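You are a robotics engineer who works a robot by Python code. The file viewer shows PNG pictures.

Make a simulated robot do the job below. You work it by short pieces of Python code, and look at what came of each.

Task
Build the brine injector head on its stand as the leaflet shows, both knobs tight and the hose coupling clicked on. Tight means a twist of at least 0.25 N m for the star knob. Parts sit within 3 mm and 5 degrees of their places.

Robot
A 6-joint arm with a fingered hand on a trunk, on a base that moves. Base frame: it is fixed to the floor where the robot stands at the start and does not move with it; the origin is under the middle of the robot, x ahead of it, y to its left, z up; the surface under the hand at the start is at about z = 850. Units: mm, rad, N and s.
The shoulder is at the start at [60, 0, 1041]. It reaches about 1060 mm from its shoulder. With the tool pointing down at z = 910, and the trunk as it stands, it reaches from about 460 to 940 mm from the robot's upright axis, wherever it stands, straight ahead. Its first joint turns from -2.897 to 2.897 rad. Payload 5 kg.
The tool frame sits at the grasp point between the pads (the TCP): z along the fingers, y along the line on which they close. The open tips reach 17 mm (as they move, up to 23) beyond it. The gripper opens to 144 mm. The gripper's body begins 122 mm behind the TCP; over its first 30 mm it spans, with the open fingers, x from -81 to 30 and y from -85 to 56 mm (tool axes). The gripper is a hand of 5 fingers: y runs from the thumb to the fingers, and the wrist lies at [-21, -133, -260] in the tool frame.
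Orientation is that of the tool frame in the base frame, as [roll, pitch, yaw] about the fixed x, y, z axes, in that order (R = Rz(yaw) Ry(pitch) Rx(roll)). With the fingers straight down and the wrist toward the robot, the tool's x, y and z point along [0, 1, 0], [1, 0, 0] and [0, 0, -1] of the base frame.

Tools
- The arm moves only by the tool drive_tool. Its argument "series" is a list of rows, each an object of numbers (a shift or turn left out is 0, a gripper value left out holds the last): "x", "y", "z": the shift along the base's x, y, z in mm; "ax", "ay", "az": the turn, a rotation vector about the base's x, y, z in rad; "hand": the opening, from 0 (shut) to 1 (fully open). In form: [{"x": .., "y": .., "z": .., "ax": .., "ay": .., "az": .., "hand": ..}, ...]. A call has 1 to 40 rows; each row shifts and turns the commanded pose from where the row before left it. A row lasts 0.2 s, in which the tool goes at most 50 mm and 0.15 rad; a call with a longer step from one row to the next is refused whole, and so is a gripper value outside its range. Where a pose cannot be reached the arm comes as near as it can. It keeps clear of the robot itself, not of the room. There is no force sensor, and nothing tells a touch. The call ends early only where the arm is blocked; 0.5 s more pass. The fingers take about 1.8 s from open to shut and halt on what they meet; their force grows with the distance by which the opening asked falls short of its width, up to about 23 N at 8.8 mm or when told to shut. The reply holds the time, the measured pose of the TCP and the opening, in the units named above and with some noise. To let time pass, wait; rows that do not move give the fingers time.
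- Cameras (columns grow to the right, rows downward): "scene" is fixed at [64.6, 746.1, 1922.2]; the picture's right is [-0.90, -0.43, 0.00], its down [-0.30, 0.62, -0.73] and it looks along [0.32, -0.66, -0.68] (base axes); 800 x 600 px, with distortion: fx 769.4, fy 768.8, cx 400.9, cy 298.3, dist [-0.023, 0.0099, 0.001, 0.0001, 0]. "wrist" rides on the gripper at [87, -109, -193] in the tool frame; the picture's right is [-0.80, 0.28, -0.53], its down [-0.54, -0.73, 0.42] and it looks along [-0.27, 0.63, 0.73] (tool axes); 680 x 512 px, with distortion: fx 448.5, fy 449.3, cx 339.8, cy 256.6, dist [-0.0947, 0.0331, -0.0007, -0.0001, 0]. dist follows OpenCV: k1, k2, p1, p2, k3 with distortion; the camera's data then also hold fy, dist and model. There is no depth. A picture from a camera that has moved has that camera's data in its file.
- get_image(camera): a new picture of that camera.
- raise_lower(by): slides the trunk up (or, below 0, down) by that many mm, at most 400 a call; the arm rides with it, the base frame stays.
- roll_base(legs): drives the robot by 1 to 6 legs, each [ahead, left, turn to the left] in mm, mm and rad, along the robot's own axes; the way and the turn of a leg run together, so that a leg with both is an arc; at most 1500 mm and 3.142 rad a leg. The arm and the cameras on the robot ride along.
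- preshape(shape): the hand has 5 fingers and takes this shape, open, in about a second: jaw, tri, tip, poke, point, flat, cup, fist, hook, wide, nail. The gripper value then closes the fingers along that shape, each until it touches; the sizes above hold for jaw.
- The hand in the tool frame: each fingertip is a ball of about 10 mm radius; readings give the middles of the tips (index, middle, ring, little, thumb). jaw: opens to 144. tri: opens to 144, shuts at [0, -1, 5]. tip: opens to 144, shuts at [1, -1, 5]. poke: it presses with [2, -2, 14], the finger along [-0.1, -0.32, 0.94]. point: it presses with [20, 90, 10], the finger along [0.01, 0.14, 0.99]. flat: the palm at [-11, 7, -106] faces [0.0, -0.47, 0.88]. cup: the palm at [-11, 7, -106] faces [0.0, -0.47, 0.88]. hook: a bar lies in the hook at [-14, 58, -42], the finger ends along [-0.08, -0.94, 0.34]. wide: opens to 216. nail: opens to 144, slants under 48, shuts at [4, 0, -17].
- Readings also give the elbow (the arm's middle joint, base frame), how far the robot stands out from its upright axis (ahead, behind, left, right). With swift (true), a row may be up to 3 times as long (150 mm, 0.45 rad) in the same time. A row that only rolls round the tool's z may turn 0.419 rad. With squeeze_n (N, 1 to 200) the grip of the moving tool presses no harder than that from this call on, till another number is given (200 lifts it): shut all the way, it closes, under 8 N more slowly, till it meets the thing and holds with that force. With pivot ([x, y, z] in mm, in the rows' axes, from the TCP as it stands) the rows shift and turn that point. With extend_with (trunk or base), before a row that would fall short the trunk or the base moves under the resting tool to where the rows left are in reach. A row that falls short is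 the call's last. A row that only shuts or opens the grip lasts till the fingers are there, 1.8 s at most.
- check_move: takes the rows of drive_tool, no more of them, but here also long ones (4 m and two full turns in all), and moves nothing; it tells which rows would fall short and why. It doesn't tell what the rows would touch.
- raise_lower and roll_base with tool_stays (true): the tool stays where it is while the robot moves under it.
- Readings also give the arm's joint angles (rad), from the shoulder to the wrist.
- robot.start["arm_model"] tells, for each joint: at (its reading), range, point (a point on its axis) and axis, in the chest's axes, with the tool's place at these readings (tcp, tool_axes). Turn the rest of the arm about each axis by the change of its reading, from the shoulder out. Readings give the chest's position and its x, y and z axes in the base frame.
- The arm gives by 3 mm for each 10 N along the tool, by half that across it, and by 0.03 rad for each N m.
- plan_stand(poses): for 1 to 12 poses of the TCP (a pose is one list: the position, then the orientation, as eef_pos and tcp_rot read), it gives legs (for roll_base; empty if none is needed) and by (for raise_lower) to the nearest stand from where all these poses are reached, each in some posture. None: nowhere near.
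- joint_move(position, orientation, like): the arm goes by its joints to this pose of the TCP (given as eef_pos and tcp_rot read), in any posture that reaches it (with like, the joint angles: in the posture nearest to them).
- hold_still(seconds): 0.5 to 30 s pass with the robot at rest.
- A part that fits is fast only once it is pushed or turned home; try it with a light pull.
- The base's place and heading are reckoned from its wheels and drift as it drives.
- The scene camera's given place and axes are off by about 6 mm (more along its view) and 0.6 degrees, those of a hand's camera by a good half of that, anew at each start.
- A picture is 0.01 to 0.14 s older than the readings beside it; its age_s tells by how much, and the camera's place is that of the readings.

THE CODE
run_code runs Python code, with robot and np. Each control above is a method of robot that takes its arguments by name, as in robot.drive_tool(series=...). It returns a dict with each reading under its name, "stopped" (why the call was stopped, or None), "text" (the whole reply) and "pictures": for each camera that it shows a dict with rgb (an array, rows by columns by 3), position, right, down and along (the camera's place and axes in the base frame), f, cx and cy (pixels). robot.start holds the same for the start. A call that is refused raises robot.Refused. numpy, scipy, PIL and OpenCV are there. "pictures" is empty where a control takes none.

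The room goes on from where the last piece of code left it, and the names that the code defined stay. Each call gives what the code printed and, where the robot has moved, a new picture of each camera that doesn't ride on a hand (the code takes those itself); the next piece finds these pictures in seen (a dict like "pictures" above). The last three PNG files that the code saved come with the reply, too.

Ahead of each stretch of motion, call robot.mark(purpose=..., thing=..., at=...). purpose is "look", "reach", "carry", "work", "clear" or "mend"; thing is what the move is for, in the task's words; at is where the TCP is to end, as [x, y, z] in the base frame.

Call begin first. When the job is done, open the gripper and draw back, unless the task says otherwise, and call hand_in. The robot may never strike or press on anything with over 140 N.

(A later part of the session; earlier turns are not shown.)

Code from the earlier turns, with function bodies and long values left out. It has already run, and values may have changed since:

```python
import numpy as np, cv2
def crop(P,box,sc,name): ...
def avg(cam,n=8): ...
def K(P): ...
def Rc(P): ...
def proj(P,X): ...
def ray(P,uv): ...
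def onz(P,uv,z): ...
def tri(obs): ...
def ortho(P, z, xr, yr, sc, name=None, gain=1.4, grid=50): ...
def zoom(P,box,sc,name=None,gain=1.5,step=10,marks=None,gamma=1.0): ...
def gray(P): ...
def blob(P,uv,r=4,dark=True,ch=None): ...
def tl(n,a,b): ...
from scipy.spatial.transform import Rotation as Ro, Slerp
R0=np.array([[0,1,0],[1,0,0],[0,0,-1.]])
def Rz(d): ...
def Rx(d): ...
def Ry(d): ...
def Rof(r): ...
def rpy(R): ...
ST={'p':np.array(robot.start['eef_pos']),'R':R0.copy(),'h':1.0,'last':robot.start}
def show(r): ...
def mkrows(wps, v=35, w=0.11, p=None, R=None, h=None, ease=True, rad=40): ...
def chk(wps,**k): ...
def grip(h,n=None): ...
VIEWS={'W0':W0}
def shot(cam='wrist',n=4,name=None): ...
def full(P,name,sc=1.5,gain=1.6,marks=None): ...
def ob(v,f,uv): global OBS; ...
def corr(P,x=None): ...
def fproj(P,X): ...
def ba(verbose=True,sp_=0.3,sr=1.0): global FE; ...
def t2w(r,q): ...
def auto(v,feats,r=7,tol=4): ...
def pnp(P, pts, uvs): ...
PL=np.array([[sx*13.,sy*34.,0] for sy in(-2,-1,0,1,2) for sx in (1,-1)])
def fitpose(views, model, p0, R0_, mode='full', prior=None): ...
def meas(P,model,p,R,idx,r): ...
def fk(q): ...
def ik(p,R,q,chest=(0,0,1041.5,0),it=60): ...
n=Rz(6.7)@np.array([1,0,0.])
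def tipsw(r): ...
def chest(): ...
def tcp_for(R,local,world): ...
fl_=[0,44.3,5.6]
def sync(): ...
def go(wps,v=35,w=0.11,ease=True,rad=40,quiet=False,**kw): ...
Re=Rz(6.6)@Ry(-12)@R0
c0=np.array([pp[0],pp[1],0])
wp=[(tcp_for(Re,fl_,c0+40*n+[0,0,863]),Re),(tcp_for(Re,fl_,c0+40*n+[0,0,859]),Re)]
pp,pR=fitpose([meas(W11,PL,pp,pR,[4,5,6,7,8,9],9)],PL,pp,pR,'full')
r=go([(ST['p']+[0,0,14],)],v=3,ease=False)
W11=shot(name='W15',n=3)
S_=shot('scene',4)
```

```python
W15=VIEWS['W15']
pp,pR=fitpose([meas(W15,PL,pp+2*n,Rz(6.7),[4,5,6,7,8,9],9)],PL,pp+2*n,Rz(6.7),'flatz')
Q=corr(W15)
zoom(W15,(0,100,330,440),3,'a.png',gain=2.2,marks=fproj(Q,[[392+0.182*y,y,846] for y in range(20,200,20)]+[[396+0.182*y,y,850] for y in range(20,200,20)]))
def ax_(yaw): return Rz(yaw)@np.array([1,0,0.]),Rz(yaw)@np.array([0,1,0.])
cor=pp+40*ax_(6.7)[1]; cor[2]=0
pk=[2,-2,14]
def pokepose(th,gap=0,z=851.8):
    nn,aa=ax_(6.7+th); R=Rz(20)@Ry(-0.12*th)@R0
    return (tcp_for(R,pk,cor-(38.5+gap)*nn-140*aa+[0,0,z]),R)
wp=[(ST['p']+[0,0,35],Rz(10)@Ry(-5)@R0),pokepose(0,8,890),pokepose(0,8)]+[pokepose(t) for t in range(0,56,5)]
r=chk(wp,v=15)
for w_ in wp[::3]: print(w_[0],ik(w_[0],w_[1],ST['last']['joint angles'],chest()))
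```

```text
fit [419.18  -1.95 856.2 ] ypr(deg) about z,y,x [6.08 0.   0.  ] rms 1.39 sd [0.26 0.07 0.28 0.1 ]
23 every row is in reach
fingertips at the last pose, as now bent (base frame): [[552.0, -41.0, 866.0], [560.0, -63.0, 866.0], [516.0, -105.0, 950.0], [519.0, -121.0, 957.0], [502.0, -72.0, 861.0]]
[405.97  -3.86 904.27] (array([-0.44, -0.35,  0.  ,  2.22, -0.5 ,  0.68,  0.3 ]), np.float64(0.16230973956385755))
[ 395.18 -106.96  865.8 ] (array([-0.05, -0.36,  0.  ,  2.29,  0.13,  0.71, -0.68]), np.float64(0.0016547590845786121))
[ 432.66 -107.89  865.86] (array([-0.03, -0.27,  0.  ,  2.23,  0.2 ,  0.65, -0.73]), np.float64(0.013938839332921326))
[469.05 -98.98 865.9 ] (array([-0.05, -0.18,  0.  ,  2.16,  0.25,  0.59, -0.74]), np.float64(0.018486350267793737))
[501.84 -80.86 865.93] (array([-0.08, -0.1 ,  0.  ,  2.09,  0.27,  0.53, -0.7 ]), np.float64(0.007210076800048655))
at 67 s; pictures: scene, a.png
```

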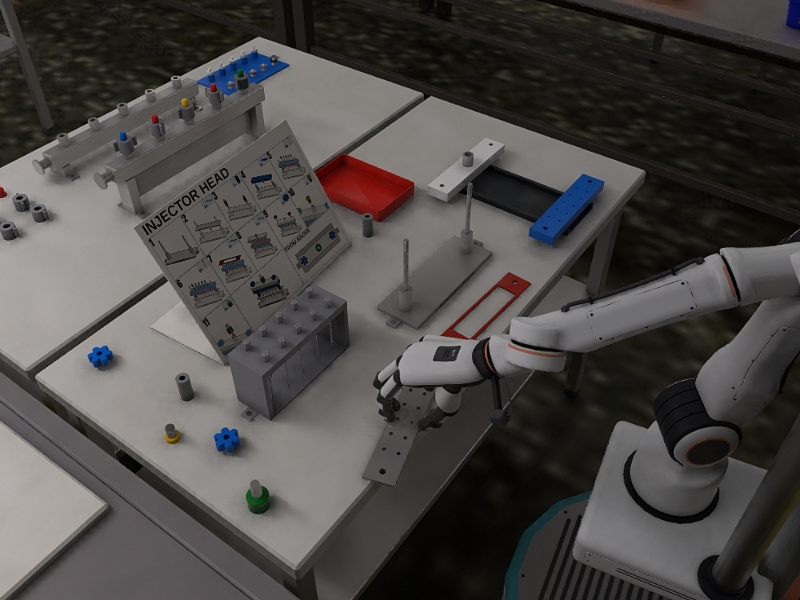

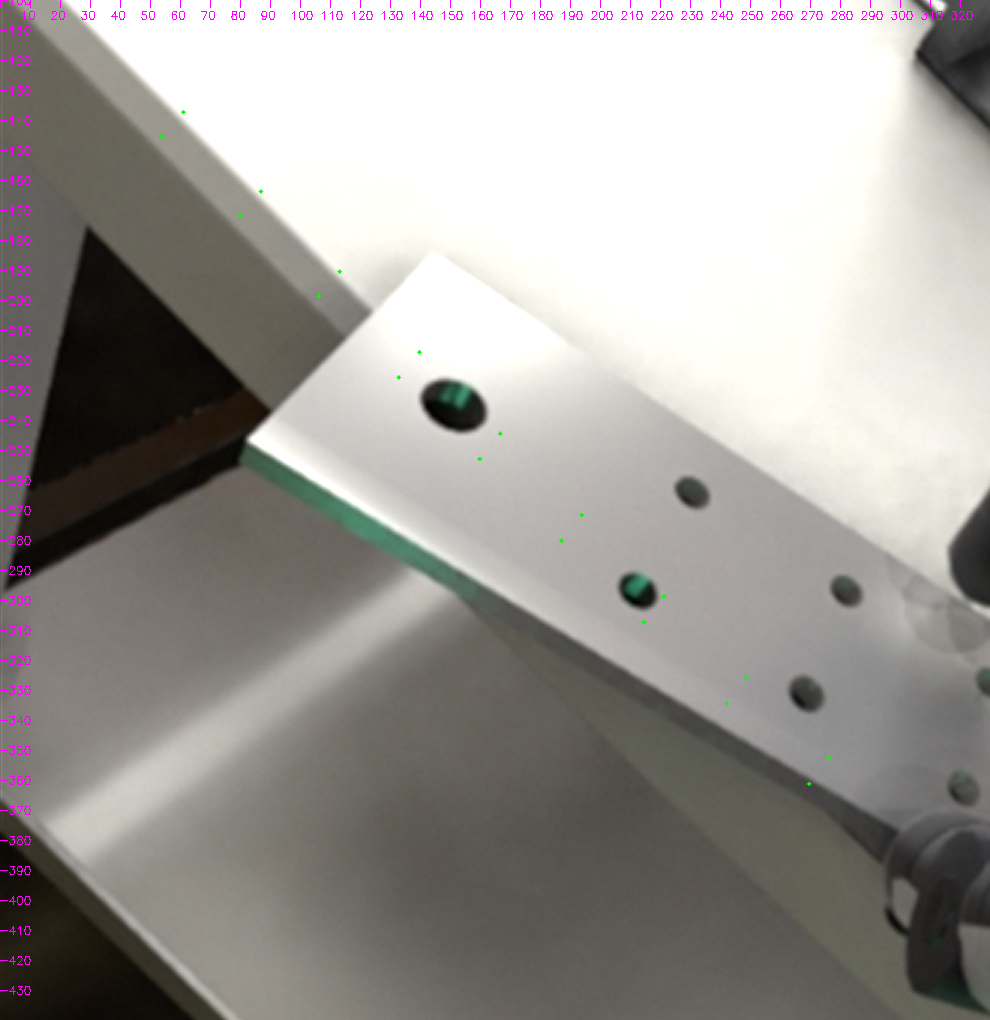

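```python
robot.mark(purpose='mend',thing='guide plate',at=[455,-103,866])
r=go([wp[0],pokepose(0,10,890)],v=30,squeeze_n=200)
r=robot.preshape(shape='poke'); ST['h']=1.0; show(r)
r=go([pokepose(0,8)]+[pokepose(t) for t in range(0,30,5)],v=12,rad=3)
print(tipsw(r))
W16=shot(name='W16',n=2); full(W16,'a.png',1.3)
S_=shot('scene',3); zoom(S_,(320,330,480,510),5,'c.png',gain=1.8)
```

```text
t 68.6 pos [ 386.  -106.8  903.4] err [ 0.76  1.32 -0.6 ] rot err mrad [ 2.9 -4.9  1.1] w 20.2 stop None
  tips [[13.0, 22.9, 5.9], [-12.0, 21.8, 5.5], [-35.1, -9.7, -78.7], [-52.4, -11.2, -87.0], [-0.3, -16.2, 3.8]] q [-0.044, -0.424, 0.0, 2.246, 0.068, 0.829, -0.677]
t 70.2 pos [ 385.1 -107.9  904.7] err [-0.14  0.22  0.7 ] rot err mrad [ 2.5 -4.  -0.9] w 0.0 stop None
  tips [[3.4, 6.2, 6.4], [-13.5, -4.7, -60.3], [-34.7, -11.1, -70.8], [-54.3, -11.5, -79.8], [16.1, -1.2, -53.8]] q [-0.045, -0.424, 0.0, 2.243, 0.059, 0.831, -0.67]
t 72.9 pos [ 458.6 -103.3  866.8] err [ 1.4  -0.28  0.91] rot err mrad [-0.1  6.1  4.1] w 0.0 stop None
  tips [[2.9, -0.6, 3.9], [-12.4, -5.2, -66.2], [-35.1, -10.5, -78.4], [-53.0, -13.5, -88.1], [9.0, -4.7, -57.8]] q [-0.035, -0.206, 0.0, 2.173, 0.236, 0.627, -0.75]
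[[ 457.2  -100.72  862.88]
 [ 455.17 -117.92  932.66]
 [ 457.53 -141.27  944.56]
 [ 460.49 -159.28  954.07]
 [ 448.6   -97.52  924.34]]
at 73 s; pictures: scene, a.png, c.png
```

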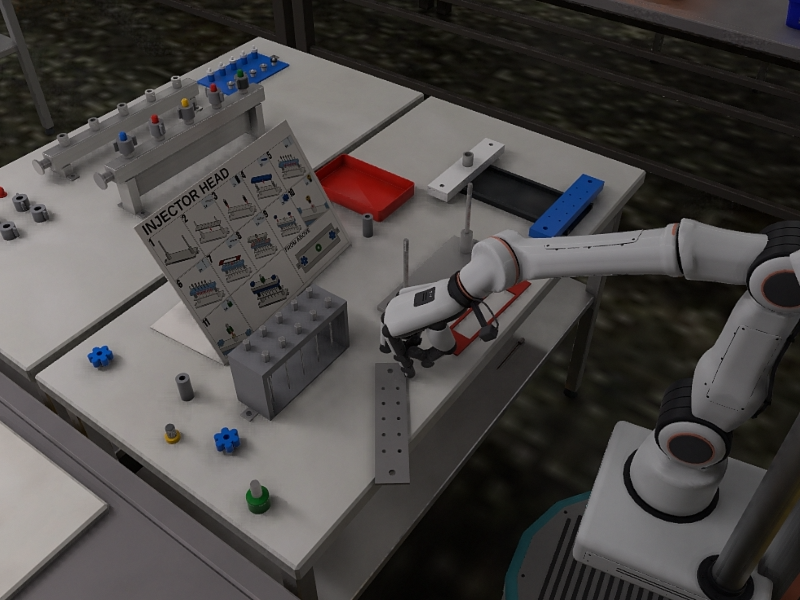

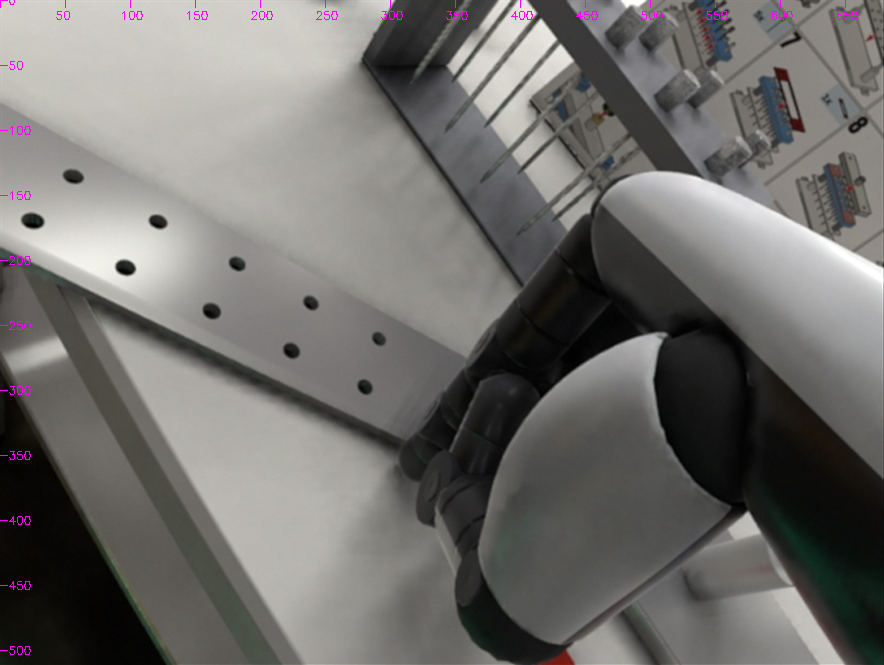

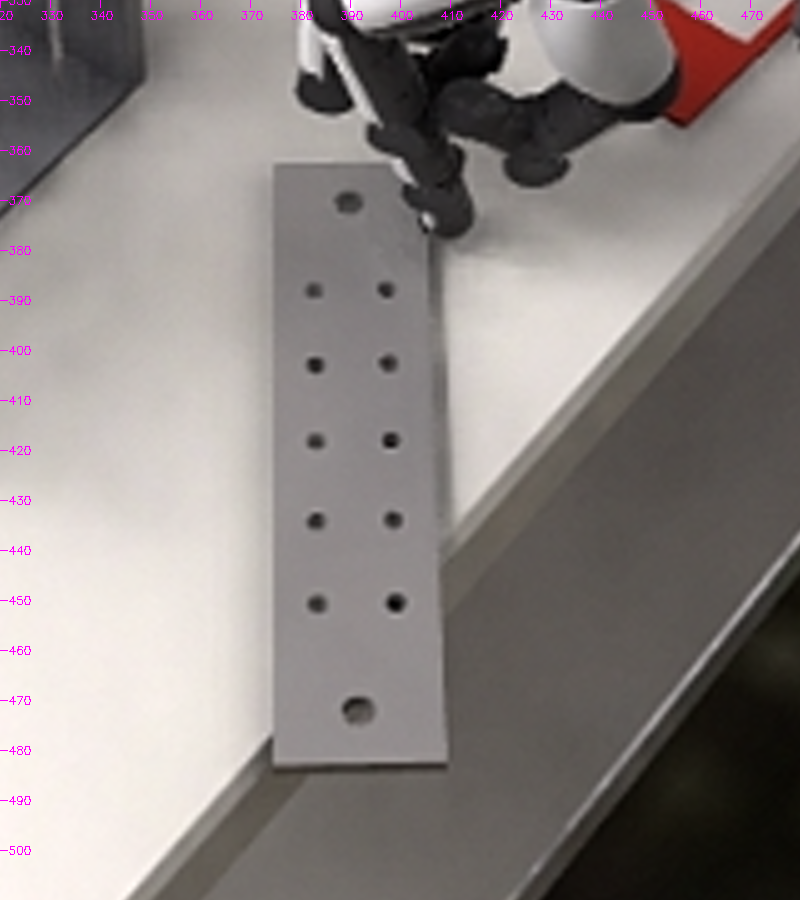

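```python
def guess(P,uvs,idx,model,z):
    X=onz(corr(P),uvs,z); M=model[idx]; a=X[:,:2]-X[:,:2].mean(0); b=M[:,:2]-M[:,:2].mean(0)
    th=np.degrees(np.arctan2((b[:,0]*a[:,1]-b[:,1]*a[:,0]).sum(),(a*b).sum())); R=Rz(th); p=X.mean(0)-R@M.mean(0); return p,R
p_,R_=guess(W16,[(291,260),(56,135)],[0,8],PL,856.2)
pp,pR=fitpose([meas(W16,PL,p_,R_,range(8),9)],PL,p_,R_,'flatz')
ps,Rs_=fitpose([meas(S_,PL,p_,R_,range(10),3)],PL,p_,R_,'flat')
en=np.array([np.cos(np.radians(10.3)),-np.sin(np.radians(10.3)),0])
def depth(X): return (np.array(X)-[391,0,0])@en
print('depth',depth(pp), 'finger in plate frame',pR.T@(tipsw(ST['last'])[0]-pp))
A=Rz(6.1);B=pR; Rr=(B@A.T)[:2,:2]; cr=np.linalg.solve(np.eye(2)-Rr,pp[:2]-Rr@np.array([419.2,-2])); print(cr,pR[:2,:2].T@(cr-pp[:2]))
```

```text
fit [442.97   4.97 856.03] ypr(deg) about z,y,x [27.33  0.    0.  ] rms 0.37 sd [0.12 0.06 0.19 0.06]
fit [442.76   1.05 856.2 ] ypr(deg) about z,y,x [27.23  0.    0.  ] rms 0.39 sd [0.12 0.13 0.13]
depth 50.24552218850837 finger in plate frame [ -35.88 -100.43    6.85]
[412.48  64.91] [ 0.43 67.25]
at 73 s; pictures: none, as the robot has not moved
```

```python
def simdrag(p,yaw,dyaw,dout,N=10):
    p=np.array(p,float); path=[]
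    for i in range(N):
        nn,aa=ax_(yaw); sE=depth(p)/(-(aa@en)); sc=min(62,0.85*sE)
        c=p+sc*aa; yaw+=dyaw/N; nn,aa=ax_(yaw); p=c-sc*aa+aa*dout/N; path.append(p-110*aa)
    return np.array(path),p,yaw
hole=pp-110*pR[:,1]; print(hole)
path,pe,ye=simdrag(pp,27.3,36,24); print(path,pe,ye,depth(pe))
Rk=Rz(20)@Ry(-8)@R0; bc=[3,0.5,4.6]
def inhole(X,z): return (tcp_for(Rk,bc,[X[0],X[1],z]),Rk)
nn,aa=ax_(27.3)
r=go([(ST['p']-2*nn+[0,0,14],),inhole(hole,876),inhole(hole,862)],v=12,rad=8)
print(tipsw(r)[0])
W16=shot(name='W17',n=2); zoom(W16,(200,230,440,450),3.5,'a.png',gain=2.2,marks=fproj(corr(W16),hole))
fitpose([meas(W16,PL,pp,pR,range(6),9)],PL,pp,pR,'flatz');
```

```text
[493.47 -92.75 856.03]
[[501.63 -85.46 856.03]
 [509.37 -77.65 856.03]
 [516.59 -69.36 856.03]
 [523.24 -60.68 856.03]
 [529.22 -51.7  856.03]
 [534.51 -42.48 856.03]
 [539.12 -33.06 856.03]
 [543.05 -23.48 856.03]
 [546.29 -13.8  856.03]
 [548.85  -4.06 856.03]] [450.58  45.37 856.03] 63.30000000000001 50.50563070730362
t 74.8 pos [494.5 -96.4 869.3] err [ 1.07 -0.44  2.81] rot err mrad [ 0.4 -4.1  0.1] w 0.0 stop None
  tips [[2.7, -0.1, 4.0], [-12.4, -5.2, -66.2], [-35.1, -10.5, -78.4], [-53.0, -13.5, -88.1], [9.0, -4.7, -57.8]] q [-0.035, -0.152, 0.0, 2.154, 0.421, 0.499, -0.857]
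[494.02 -93.7  865.32]
fit [444.21   5.21 855.59] ypr(deg) about z,y,x [28.39  0.    0.  ] rms 0.4 sd [0.17 0.07 0.25 0.08]
at 75 s; pictures: scene, a.png
```

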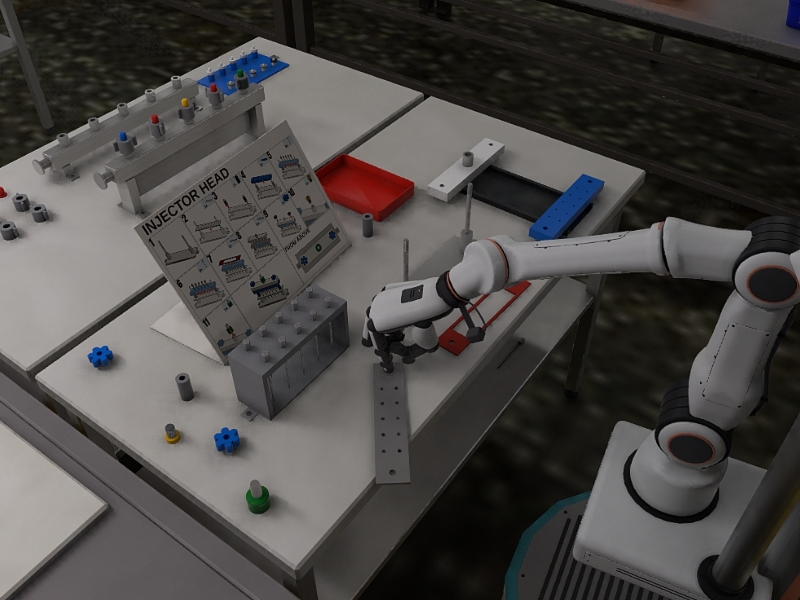

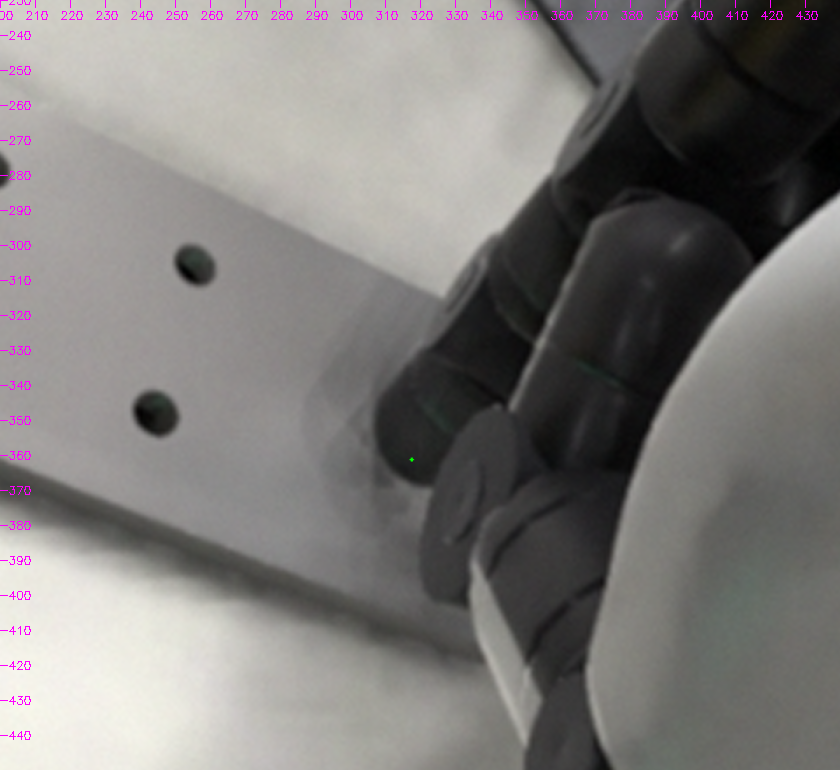

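```python
pp=np.array([444.2,5.2,856]); 
path,pe,ye=simdrag(pp,28.4,33,36); print(pe,ye,depth(pe),path[-1])
h0=pp-110*ax_(28.4)[1]; base=ST['p'].copy()
r=go([(base+(x-h0),) for x in path],v=12,rad=4)
W16=shot(name='W18',n=2); full(W16,'a.png',1.3)
S_=shot('scene',3); zoom(S_,(290,330,480,510),4.5,'c.png',gain=1.8)
```

```text
[440.04  50.06 856.  ] 61.39999999999998 39.29843678027937 [536.62  -2.6  856.  ]
t 77.3 pos [535.6  -8.1 868.9] err [ 2.07 -1.11  2.41] rot err mrad [ 0.3 -0.9  0.1] w 0.0 stop None
  tips [[3.7, 3.1, 5.5], [-12.4, -5.2, -66.2], [-35.1, -10.5, -78.4], [-53.0, -13.5, -88.1], [9.0, -4.7, -57.8]] q [-0.239, -0.007, 0.0, 2.007, 0.106, 0.422, -0.384]
at 77 s; pictures: scene, a.png, c.png
```

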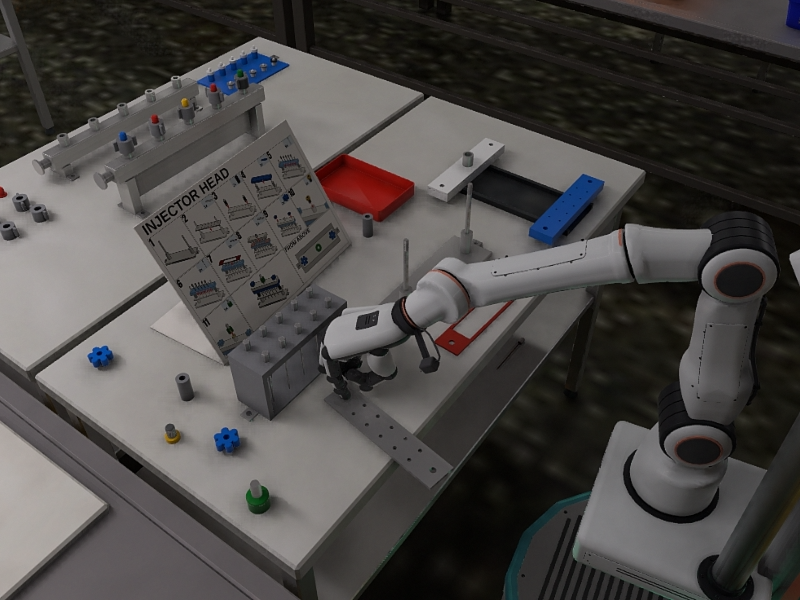

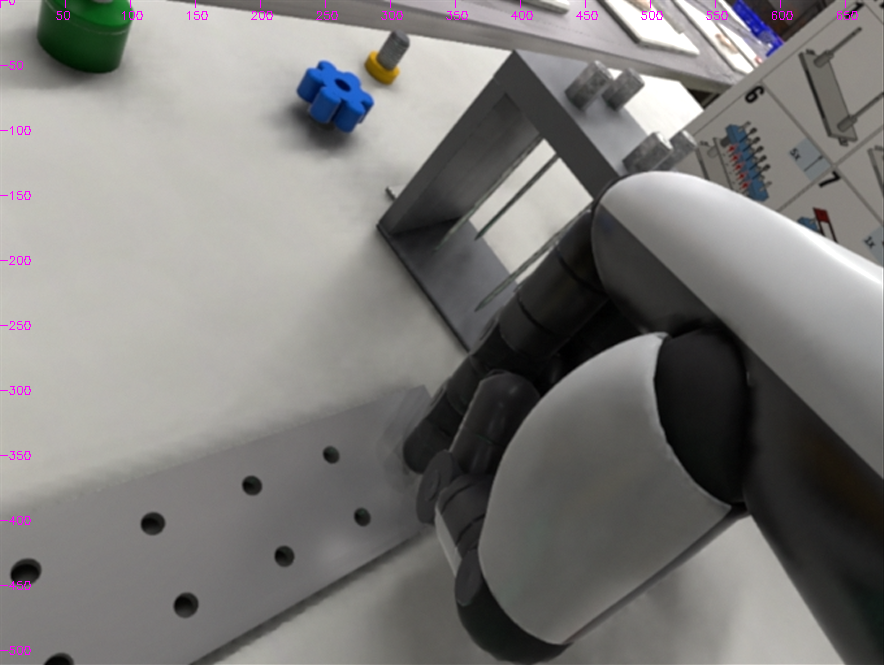

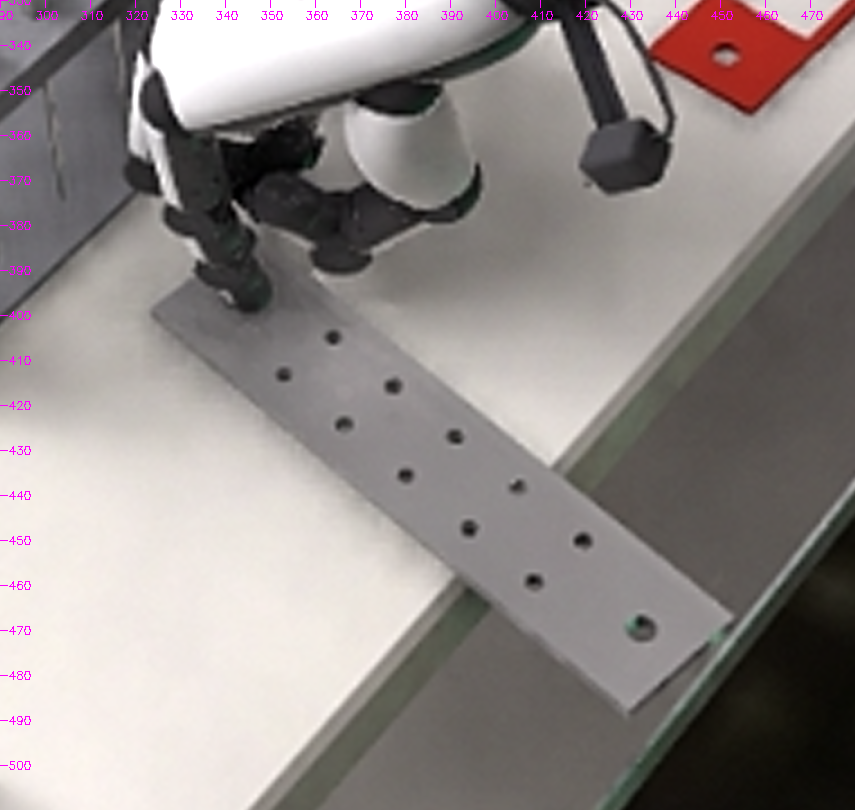

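```python
p_,R_=guess(S_,[(353,413.2),(408.5,459)],[0,8],PL,856.2)
ps,Rs_=fitpose([meas(S_,PL,p_,R_,range(10),3)],PL,p_,R_,'flat')
p_,R_=guess(W16,[(254.5,349.5),(117.5,402.5)],[0,4],PL,856.2)
pp,pR=fitpose([meas(W16,PL,p_,R_,range(6),10)],PL,p_,R_,'flatz')
print('depth',depth(pp), 'finger in plate frame',pR.T@(tipsw(ST['last'])[0]-pp))
```

```text
fit [438.09  29.91 856.2 ] ypr(deg) about z,y,x [70.89  0.    0.  ] rms 0.45 sd [0.11 0.13 0.14]
fit [438.96  31.7  856.13] ypr(deg) about z,y,x [70.8  0.   0. ] rms 0.68 sd [0.11 0.05 0.23 0.07]
depth 41.51916552249612 finger in plate frame [  -0.5  -104.99    7.76]
at 77 s; pictures: none, as the robot has not moved
```

```python
nn,aa=ax_(70.8)
r=go([(ST['p']+25*aa+2*nn,)],v=8)
S_=shot('scene',3); ps2,Rs2=fitpose([meas(S_,PL,ps+25*aa,Rs_,range(10),3.5)],PL,ps+25*aa,Rs_,'flat')
W16=shot(name='W19',n=2); pp,pR=fitpose([meas(W16,PL,pp+25*aa,pR,range(6),10)],PL,pp+25*aa,pR,'flatz'); print(depth(pp))
zoom(S_,(290,330,490,520),4,'c.png',gain=1.8)
yaw=np.degrees(np.arctan2(pR[1,0],pR[0,0])); nn,aa=ax_(yaw)
for roll in (-20,20):
    R=Rz(yaw)@Rx(roll)@R0; print(roll,R.T, ik(pp+42*aa,R,ST['last']['joint angles'],chest()), ik([519+8,-368+41,915],Rz(-10.5)@Rx(roll)@R0,ST['last']['joint angles'],chest()))
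```

```text
t 78.8 pos [512.1   1.6 866.1] err [ 1.52 -1.52 -0.39] rot err mrad [-0.4  1.   0.1] w 0.0 stop None
  tips [[4.8, -11.7, -1.0], [-12.4, -5.2, -66.2], [-35.1, -10.5, -78.4], [-53.0, -13.5, -88.1], [9.0, -4.7, -57.8]] q [-0.278, -0.058, 0.0, 2.065, 0.04, 0.408, -0.288]
fit [415.98  40.56 856.2 ] ypr(deg) about z,y,x [68.3  0.   0. ] rms 17.46 sd [0.11 0.13 0.13]
fit [419.66  33.43 851.24] ypr(deg) about z,y,x [68.78  0.    0.  ] rms 36.08 sd [0.11 0.05 0.24 0.07]
22.22033484602775
-20 [[-0.88  0.34 -0.34]
 [ 0.36  0.93  0.  ]
 [ 0.32 -0.12 -0.94]] (array([-0.43, -0.28,  0.  ,  2.29,  0.34,  0.57, -1.39]), np.float64(0.0963696385183549)) (array([ 0.11, -0.01,  0.  ,  1.86, -0.73,  0.81,  0.05]), np.float64(0.1625045901934392))
20 [[-0.88  0.34  0.34]
 [ 0.36  0.93  0.  ]
 [-0.32  0.12 -0.94]] (array([-0.15,  0.13,  0.  ,  1.9 ,  0.4 ,  1.38, -1.67]), np.float64(0.2292506805333122)) (array([ 0.5 ,  0.06,  0.  ,  1.82,  0.42,  0.94, -0.81]), np.float64(0.005078049069793803))
at 79 s; pictures: scene, c.png
```

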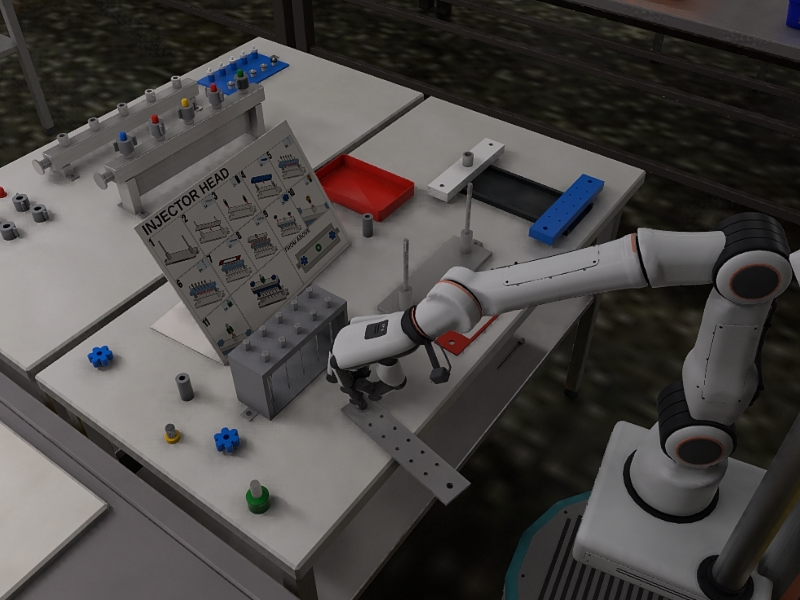

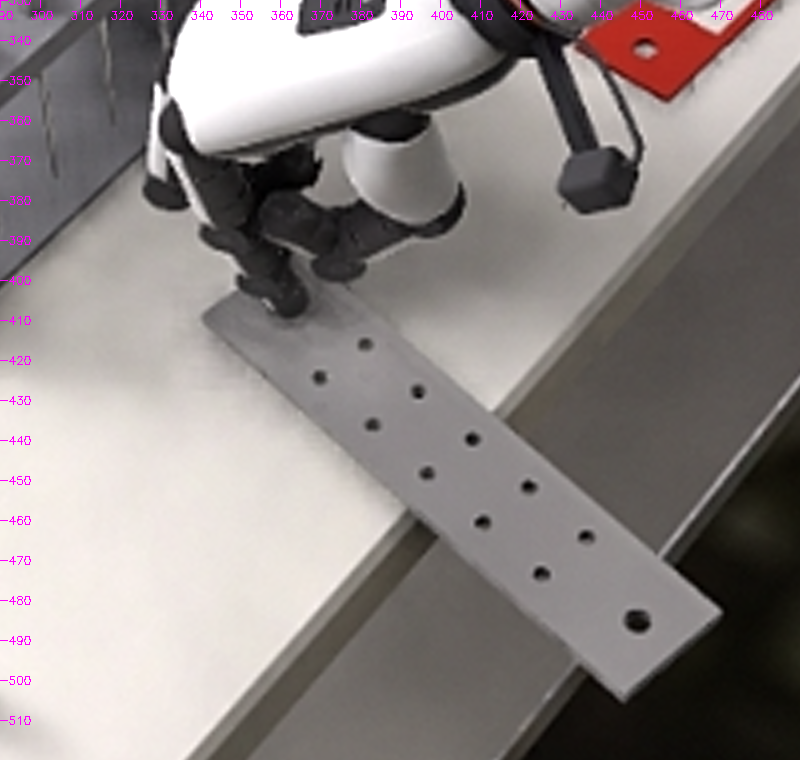

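```python
S_=shot('scene',4)
p_,R_=guess(S_,[(370,424.2),(425.5,473.2)],[0,8],PL,856.2)
ps,Rs_=fitpose([meas(S_,PL,p_,R_,range(10),3.5)],PL,p_,R_,'flat')
W16=shot(name='W19',n=2); pp,pR=fitpose([meas(W16,PL,ps+[.7,2.5,0],Rs_,range(6),10)],PL,ps+[.7,2.5,0],Rs_,'full'); print(depth(pp), pR.T@(tipsw(ST['last'])[0]-pp))
full(W16,'a.png',1.3)
r=robot.check_move(series=[dict(z=0)]); print(r['text'])
```

```text
fit [400.77  40.98 856.2 ] ypr(deg) about z,y,x [68.93  0.    0.  ] rms 0.68 sd [0.11 0.13 0.13]
fit [401.07  43.37 857.96] ypr(deg) about z,y,x [69.04  0.13  0.24] rms 1.35 sd [0.14 0.05 0.53 0.38 0.33 0.07]
2.1581606081115603 [  -3.37 -106.59    7.97]
every row is in reach
fingertips at the last pose, as now bent (base frame): [[498.0, 3.0, 866.0], [502.0, -13.0, 931.0], [504.0, -37.0, 943.0], [507.0, -55.0, 952.0], [496.0, 7.0, 924.0]]
at 79 s; pictures: scene, a.png
```

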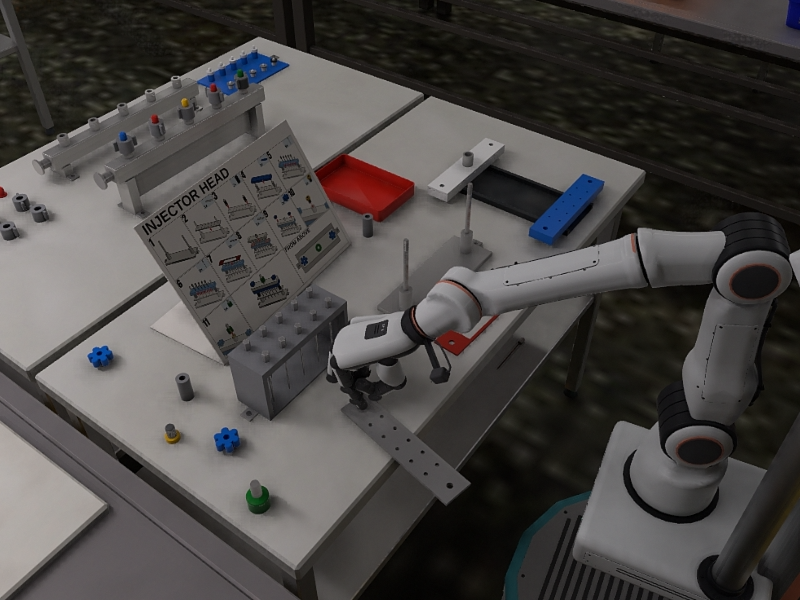

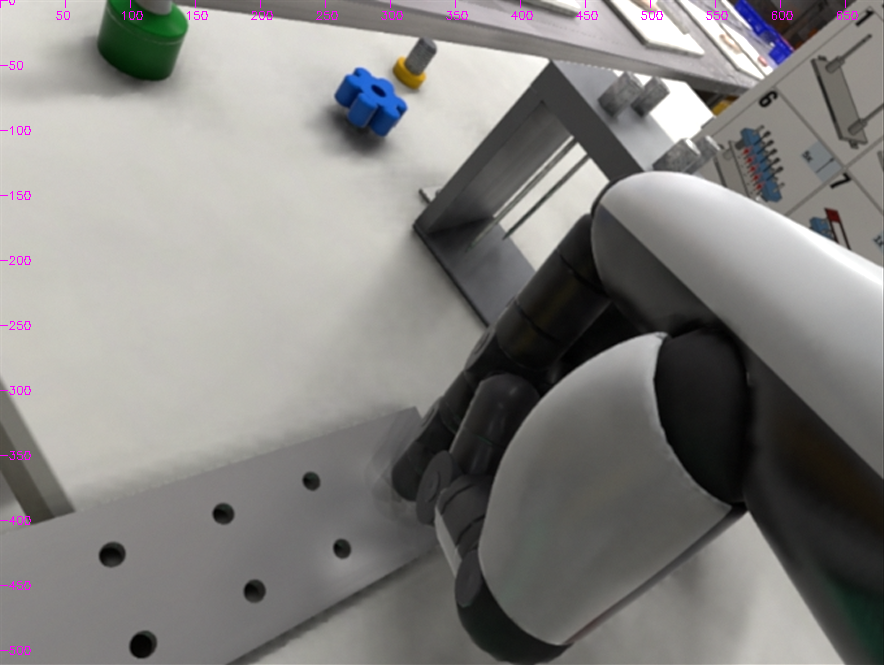

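```python
def platenow(idx=range(10)):
    global ps,Rs_
    S_=shot('scene',2); best=None
    import io,contextlib
    for d in np.arange(-24,25,3):
        try:
            with contextlib.redirect_stdout(io.StringIO()):
                m=meas(S_,PL,ps+d*Rs_[:,1],Rs_,idx,3.5); p,R=fitpose([m],PL,ps,Rs_,'flat')
            e=np.abs(fproj(m[0],p+PL[list(idx)]@R.T)-np.array(m[2])).mean()
            if np.isfinite(e) and (best is None or e<best[0]): best=(e,p,R)
        except Exception as ex: pass
    e,ps,Rs_=best; print('plate',ps,'yaw %.1f depth %.1f err %.2f'%(np.degrees(np.arctan2(Rs_[1,0],Rs_[0,0])),depth(ps),e),'finger',Rs_.T@(tipsw(ST['last'])[0]-ps-[.7,2.5,0]))
    return S_
nn,aa=ax_(69)
r=go([(ST['p']-8*aa+[0,0,-1.5],)],v=4)
S_=platenow()
```

```text
t 79.8 pos [518.4   0.4 867.2] err [0.35 0.15 2.21] rot err mrad [0.5 4.5 0.1] w 0.0 stop None
  tips [[5.6, -5.9, 1.5], [-12.4, -5.2, -66.2], [-35.1, -10.5, -78.4], [-53.0, -13.5, -88.1], [9.0, -4.7, -57.8]] q [-0.269, -0.04, 0.0, 2.046, 0.059, 0.415, -0.314]
plate [406.59  38.56 856.2 ] yaw 70.8 depth 8.4 err 0.07 finger [  -1.11 -110.39    8.73]
at 80 s; pictures: scene
```

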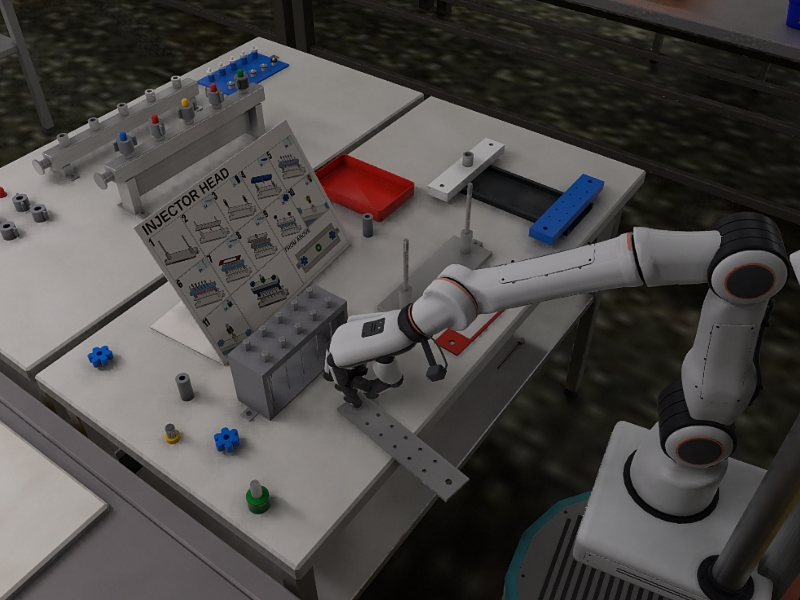

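```python
r=go([(ST['p']-5*aa,)],v=4)
S_=platenow()
```

```text
t 80.9 pos [523.4  -1.7 866. ] err [ 0.69 -0.16  1.01] rot err mrad [ 1.2  2.6 -0.9] w 0.0 stop None
  tips [[4.8, -9.5, 0.7], [-12.4, -5.2, -66.2], [-35.1, -10.5, -78.4], [-53.0, -13.5, -88.1], [9.0, -4.7, -57.8]] q [-0.262, -0.03, 0.0, 2.035, 0.073, 0.415, -0.332]
plate [410.28  37.43 856.2 ] yaw 70.7 depth 12.3 err 0.08 finger [  -4.24 -109.61    7.81]
at 81 s; pictures: scene
```

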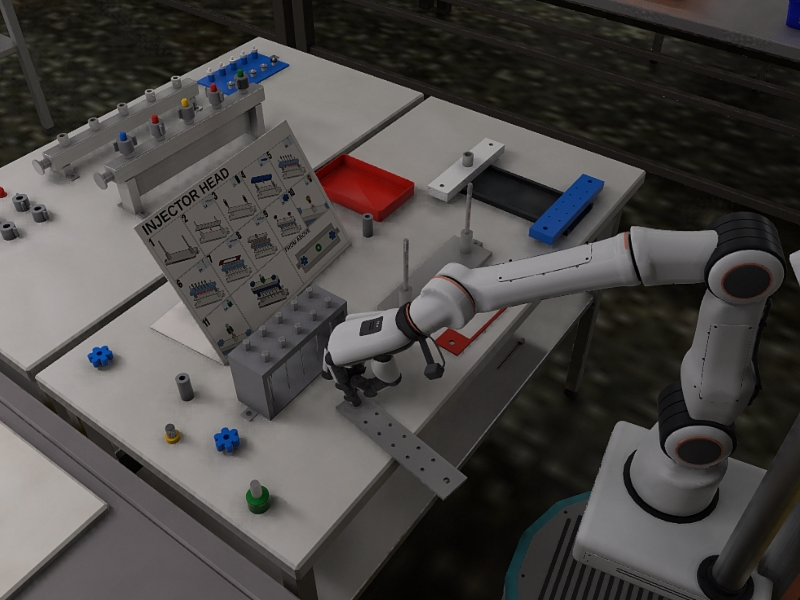

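```python
robot.mark(purpose='reach',thing='guide plate',at=[367,55,857])
pp=ps+[.7,2.5,0]; yaw=70.7; nn,aa=ax_(yaw)
Rc1=Rz(yaw)@Rx(24)@R0
gp=pp+46*aa; gp[2]=852.3
tg=tcp_for(Rc1,[0,0,5.2],gp); print(tg)
wp=[(ST['p']+[0,0,30],),(tg+[0,0,55],Rc1)]
chk(wp+[(tg,)],v=30)
r=go(wp,v=30,w=0.13,rad=15)
r=robot.preshape(shape='tri'); ST['h']=1.0; show(r)
S_=platenow(range(4,10))
W16=shot(name='W20',n=2); full(W16,'a.png',1.3)
```

```text
[369.56  54.43 857.05]
14 every row is in reach
fingertips at the last pose, as now bent (base frame): [[362.0, 47.0, 858.0], [404.0, 37.0, 912.0], [427.0, 23.0, 914.0], [445.0, 15.0, 916.0], [383.0, 44.0, 914.0]]
t 83.7 pos [371.5  53.8 912.5] err [ 1.94 -0.63  0.45] rot err mrad [ 1.4 -0.4  0.6] w 0.0 stop None
  tips [[4.2, -1.7, 3.2], [-12.4, -5.2, -66.2], [-35.1, -10.5, -78.4], [-51.8, -12.2, -87.4], [9.0, -4.7, -57.8]] q [-0.15, 0.115, 0.0, 1.782, 0.309, 1.595, -1.639]
t 84.6 pos [371.5  53.9 912.6] err [ 1.94 -0.53  0.55] rot err mrad [ 1.7  0.6 -2.4] w 136.6 stop None
  tips [[10.8, 73.4, 6.9], [-12.1, 78.1, 6.0], [-35.1, -10.5, -78.4], [-51.8, -12.2, -87.4], [0.4, -79.8, 4.4]] q [-0.15, 0.115, 0.0, 1.78, 0.309, 1.595, -1.639]
plate [409.93  37.12 856.2 ] yaw 70.2 depth 12.0 err 0.28 finger [73.51 54.78 54.61]
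at 85 s; pictures: scene, a.png
```

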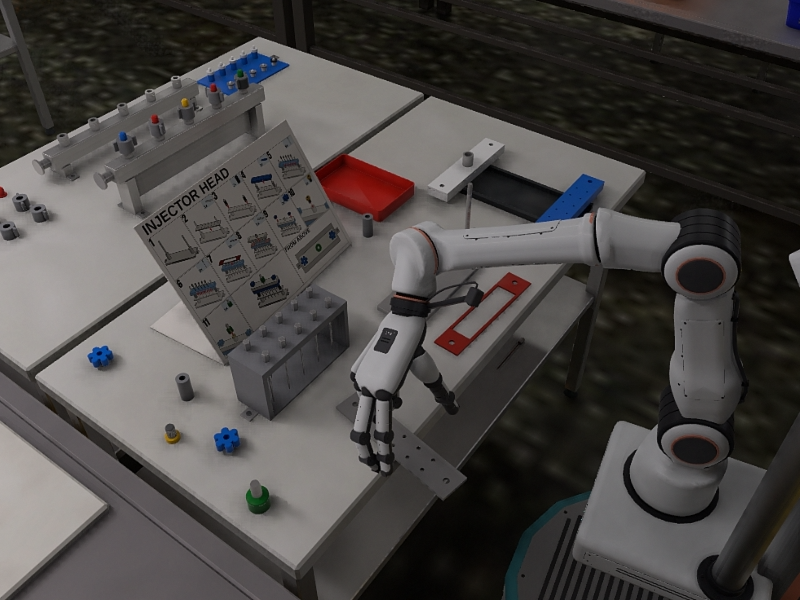

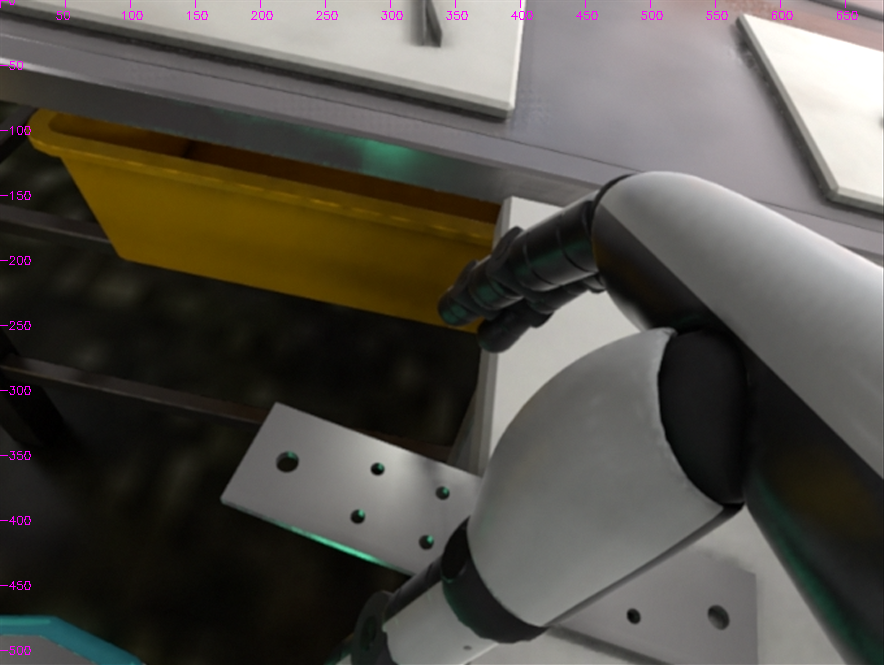

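```python
PL=np.r_[PL[:10],[[0,110,0],[0,-110,0]]]
def blob(P,uv,r=4,dark=True,ch=0,sat=0.6):
    a=P.get('fl',P['rgb']).astype(float); g=a.mean(2) if ch is None else a[...,ch]
    u,v=uv
    for it in range(5):
        yy,xx=np.mgrid[int(v-r-3):int(v+r+4),int(u-r-3):int(u+r+4)]
        ok=(yy>=0)&(xx>=0)&(yy<g.shape[0])&(xx<g.shape[1]); yy=yy[ok];xx=xx[ok]
        d=np.hypot(xx-u,yy-v); val=g[yy,xx]; ring=(d>r)&(d<r+2)
        bg=np.median(val[ring])
        w=(bg-val) if dark else (val-bg); m=w[d<=r].max()
        w=np.where(d<=r,np.clip(w-0.2*m,0,(sat-0.2)*m),0)
        u=(w*xx).sum()/w.sum(); v=(w*yy).sum()/w.sum()
    return np.array([u,v])
def meas(P,model,p,R,idx,r,big=(10,11)):
    Q=corr(P); return (Q,list(idx),[blob(P,fproj(Q,p+R@model[i])[0],r*(1.6 if i in big else 1)) for i in idx],0.2)
m=meas(W16,PL,pp,Rz(70.3),[1,6,7,8,9,10,11],8); print(np.array(m[2]))
pp,pR=fitpose([m],PL,pp,Rz(70.3),'flatz')
yaw=np.degrees(np.arctan2(pR[1,0],pR[0,0])); nn,aa=ax_(yaw); Rc1=Rz(yaw)@Rx(24)@R0
gp=pp+46*aa; gp[2]=pp[2]-3.7; tg=tcp_for(Rc1,[0,0,5.2],gp); print(tg)
r=go([(tg+[0,0,30],Rc1,0.5)],v=6)
r=go([(tg,)],v=10)
W16=shot(name='W21',n=2); full(W16,'a.png',1.3)
pp,pR=fitpose([meas(W16,PL,pp,pR,[6,7,8,9,10],9)],PL,pp,pR,'flatz')
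print((tipsw(r)-pp)@pR,[depth(t) for t in tipsw(r)])
```

```text
[[487.06 473.77]
 [339.97 379.13]
 [327.45 417.23]
 [290.   360.7 ]
 [274.7  397.57]
 [220.75 355.25]
 [552.76 474.11]]
fit [412.82  40.14 857.34] ypr(deg) about z,y,x [70.47  0.    0.  ] rms 0.63 sd [0.06 0.07 0.17 0.04]
[371.46  54.81 858.39]
t 86.5 pos [372.6  53.3 888.9] err [ 1.14 -1.51  0.51] rot err mrad [1.7 0.6 1.6] w 74.8 stop None
  tips [[13.0, 47.0, 6.2], [-12.9, 46.1, 5.7], [-35.0, -9.7, -78.4], [-51.2, -11.7, -87.9], [0.0, -49.1, 3.5]] q [-0.152, 0.136, 0.0, 1.817, 0.34, 1.545, -1.658]
t 87.9 pos [372.   55.  858.8] err [0.54 0.19 0.41] rot err mrad [ 3.5 -0.   1.8] w 71.7 stop None
  tips [[12.0, 46.4, 5.2], [-12.9, 46.1, 5.7], [-35.1, -10.1, -77.0], [-52.9, -11.6, -86.4], [0.2, -46.9, 3.6]] q [-0.152, 0.164, 0.0, 1.861, 0.38, 1.484, -1.688]
fit [411.    40.38 857.72] ypr(deg) about z,y,x [70.37  0.    0.  ] rms 1.08 sd [0.07 0.21 0.34 0.1 ]
[[ 47.02  54.89   1.38]
 [ 46.84  32.35  -9.23]
 [ -9.39 -21.84  57.04]
 [-10.82 -41.93  58.36]
 [-46.22  43.13  -2.28]] [np.float64(-34.08013887256476), np.float64(-11.875441100697698), np.float64(32.48480790459675), np.float64(52.07784977263665), np.float64(-37.59498474824177)]
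at 88 s; pictures: scene, a.png
```

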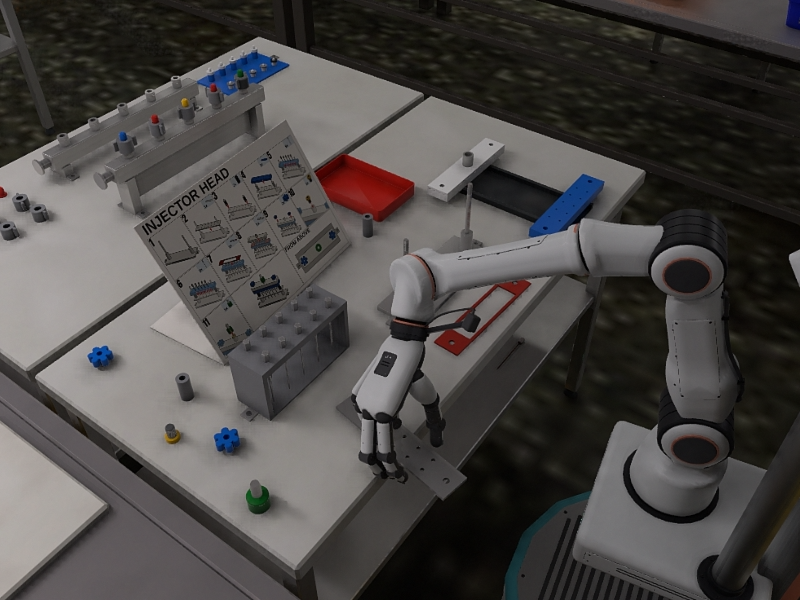

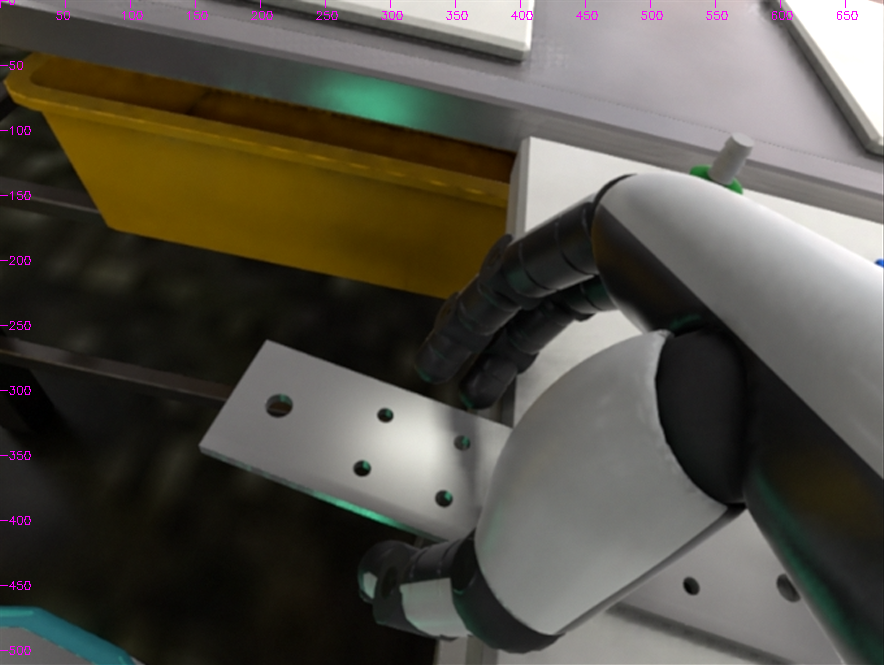

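```python
r=go([(ST['p']+2*aa,)],v=4)
r=grip(0.0,200)
r=robot.hold_still(seconds=0.5); show(r)
W16=shot(name='W22',n=2); zoom(W16,(130,230,630,512),2.2,'a.png',gain=2)
pp,pR=fitpose([meas(W16,PL,pp,pR,[1,6,7,8,9,10],9)],PL,pp,pR,'full')
print((tipsw(r)-pp)@pR)
```

```text
t 88.3 pos [369.6  54.8 858.5] err [ 0.03 -0.68  0.11] rot err mrad [ 0.2 -1.   3. ] w 71.7 stop None
  tips [[12.0, 46.4, 5.2], [-12.0, 45.7, 6.6], [-35.1, -10.1, -77.0], [-52.9, -11.6, -86.4], [0.2, -46.9, 3.6]] q [-0.154, 0.159, 0.0, 1.866, 0.382, 1.478, -1.686]
t 89.6 pos [369.5  54.6 858.5] err [-0.07 -0.88  0.11] rot err mrad [2.6 0.3 2.2] w 51.7 stop None
  tips [[12.7, 34.4, 4.8], [-12.3, 33.5, 4.4], [-34.3, -9.7, -81.8], [-50.5, -11.6, -89.9], [0.3, -37.8, 4.3]] q [-0.154, 0.159, 0.0, 1.866, 0.38, 1.48, -1.686]
t 90.1 pos [369.5  54.7 858.5] err [-0.07 -0.78  0.11] rot err mrad [ 4.3 -0.3  0.3] w 50.6 stop None
  tips [[14.3, 32.7, 5.1], [-13.1, 34.1, 5.6], [-35.3, -10.5, -86.7], [-51.5, -10.2, -95.7], [0.6, -36.9, 3.8]] q [-0.152, 0.159, 0.0, 1.868, 0.384, 1.478, -1.688]
fit [412.12  39.81 857.45] ypr(deg) about z,y,x [70.76 -0.1   0.11] rms 0.61 sd [0.06 0.09 0.17 0.44 0.27 0.09]
[[ 32.78  60.13   2.19]
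 [ 34.1   35.28  -9.39]
 [-10.96 -22.27  65.83]
 [-10.75 -40.73  67.48]
 [-36.87  47.41  -2.36]]
at 90 s; pictures: scene, a.png
```

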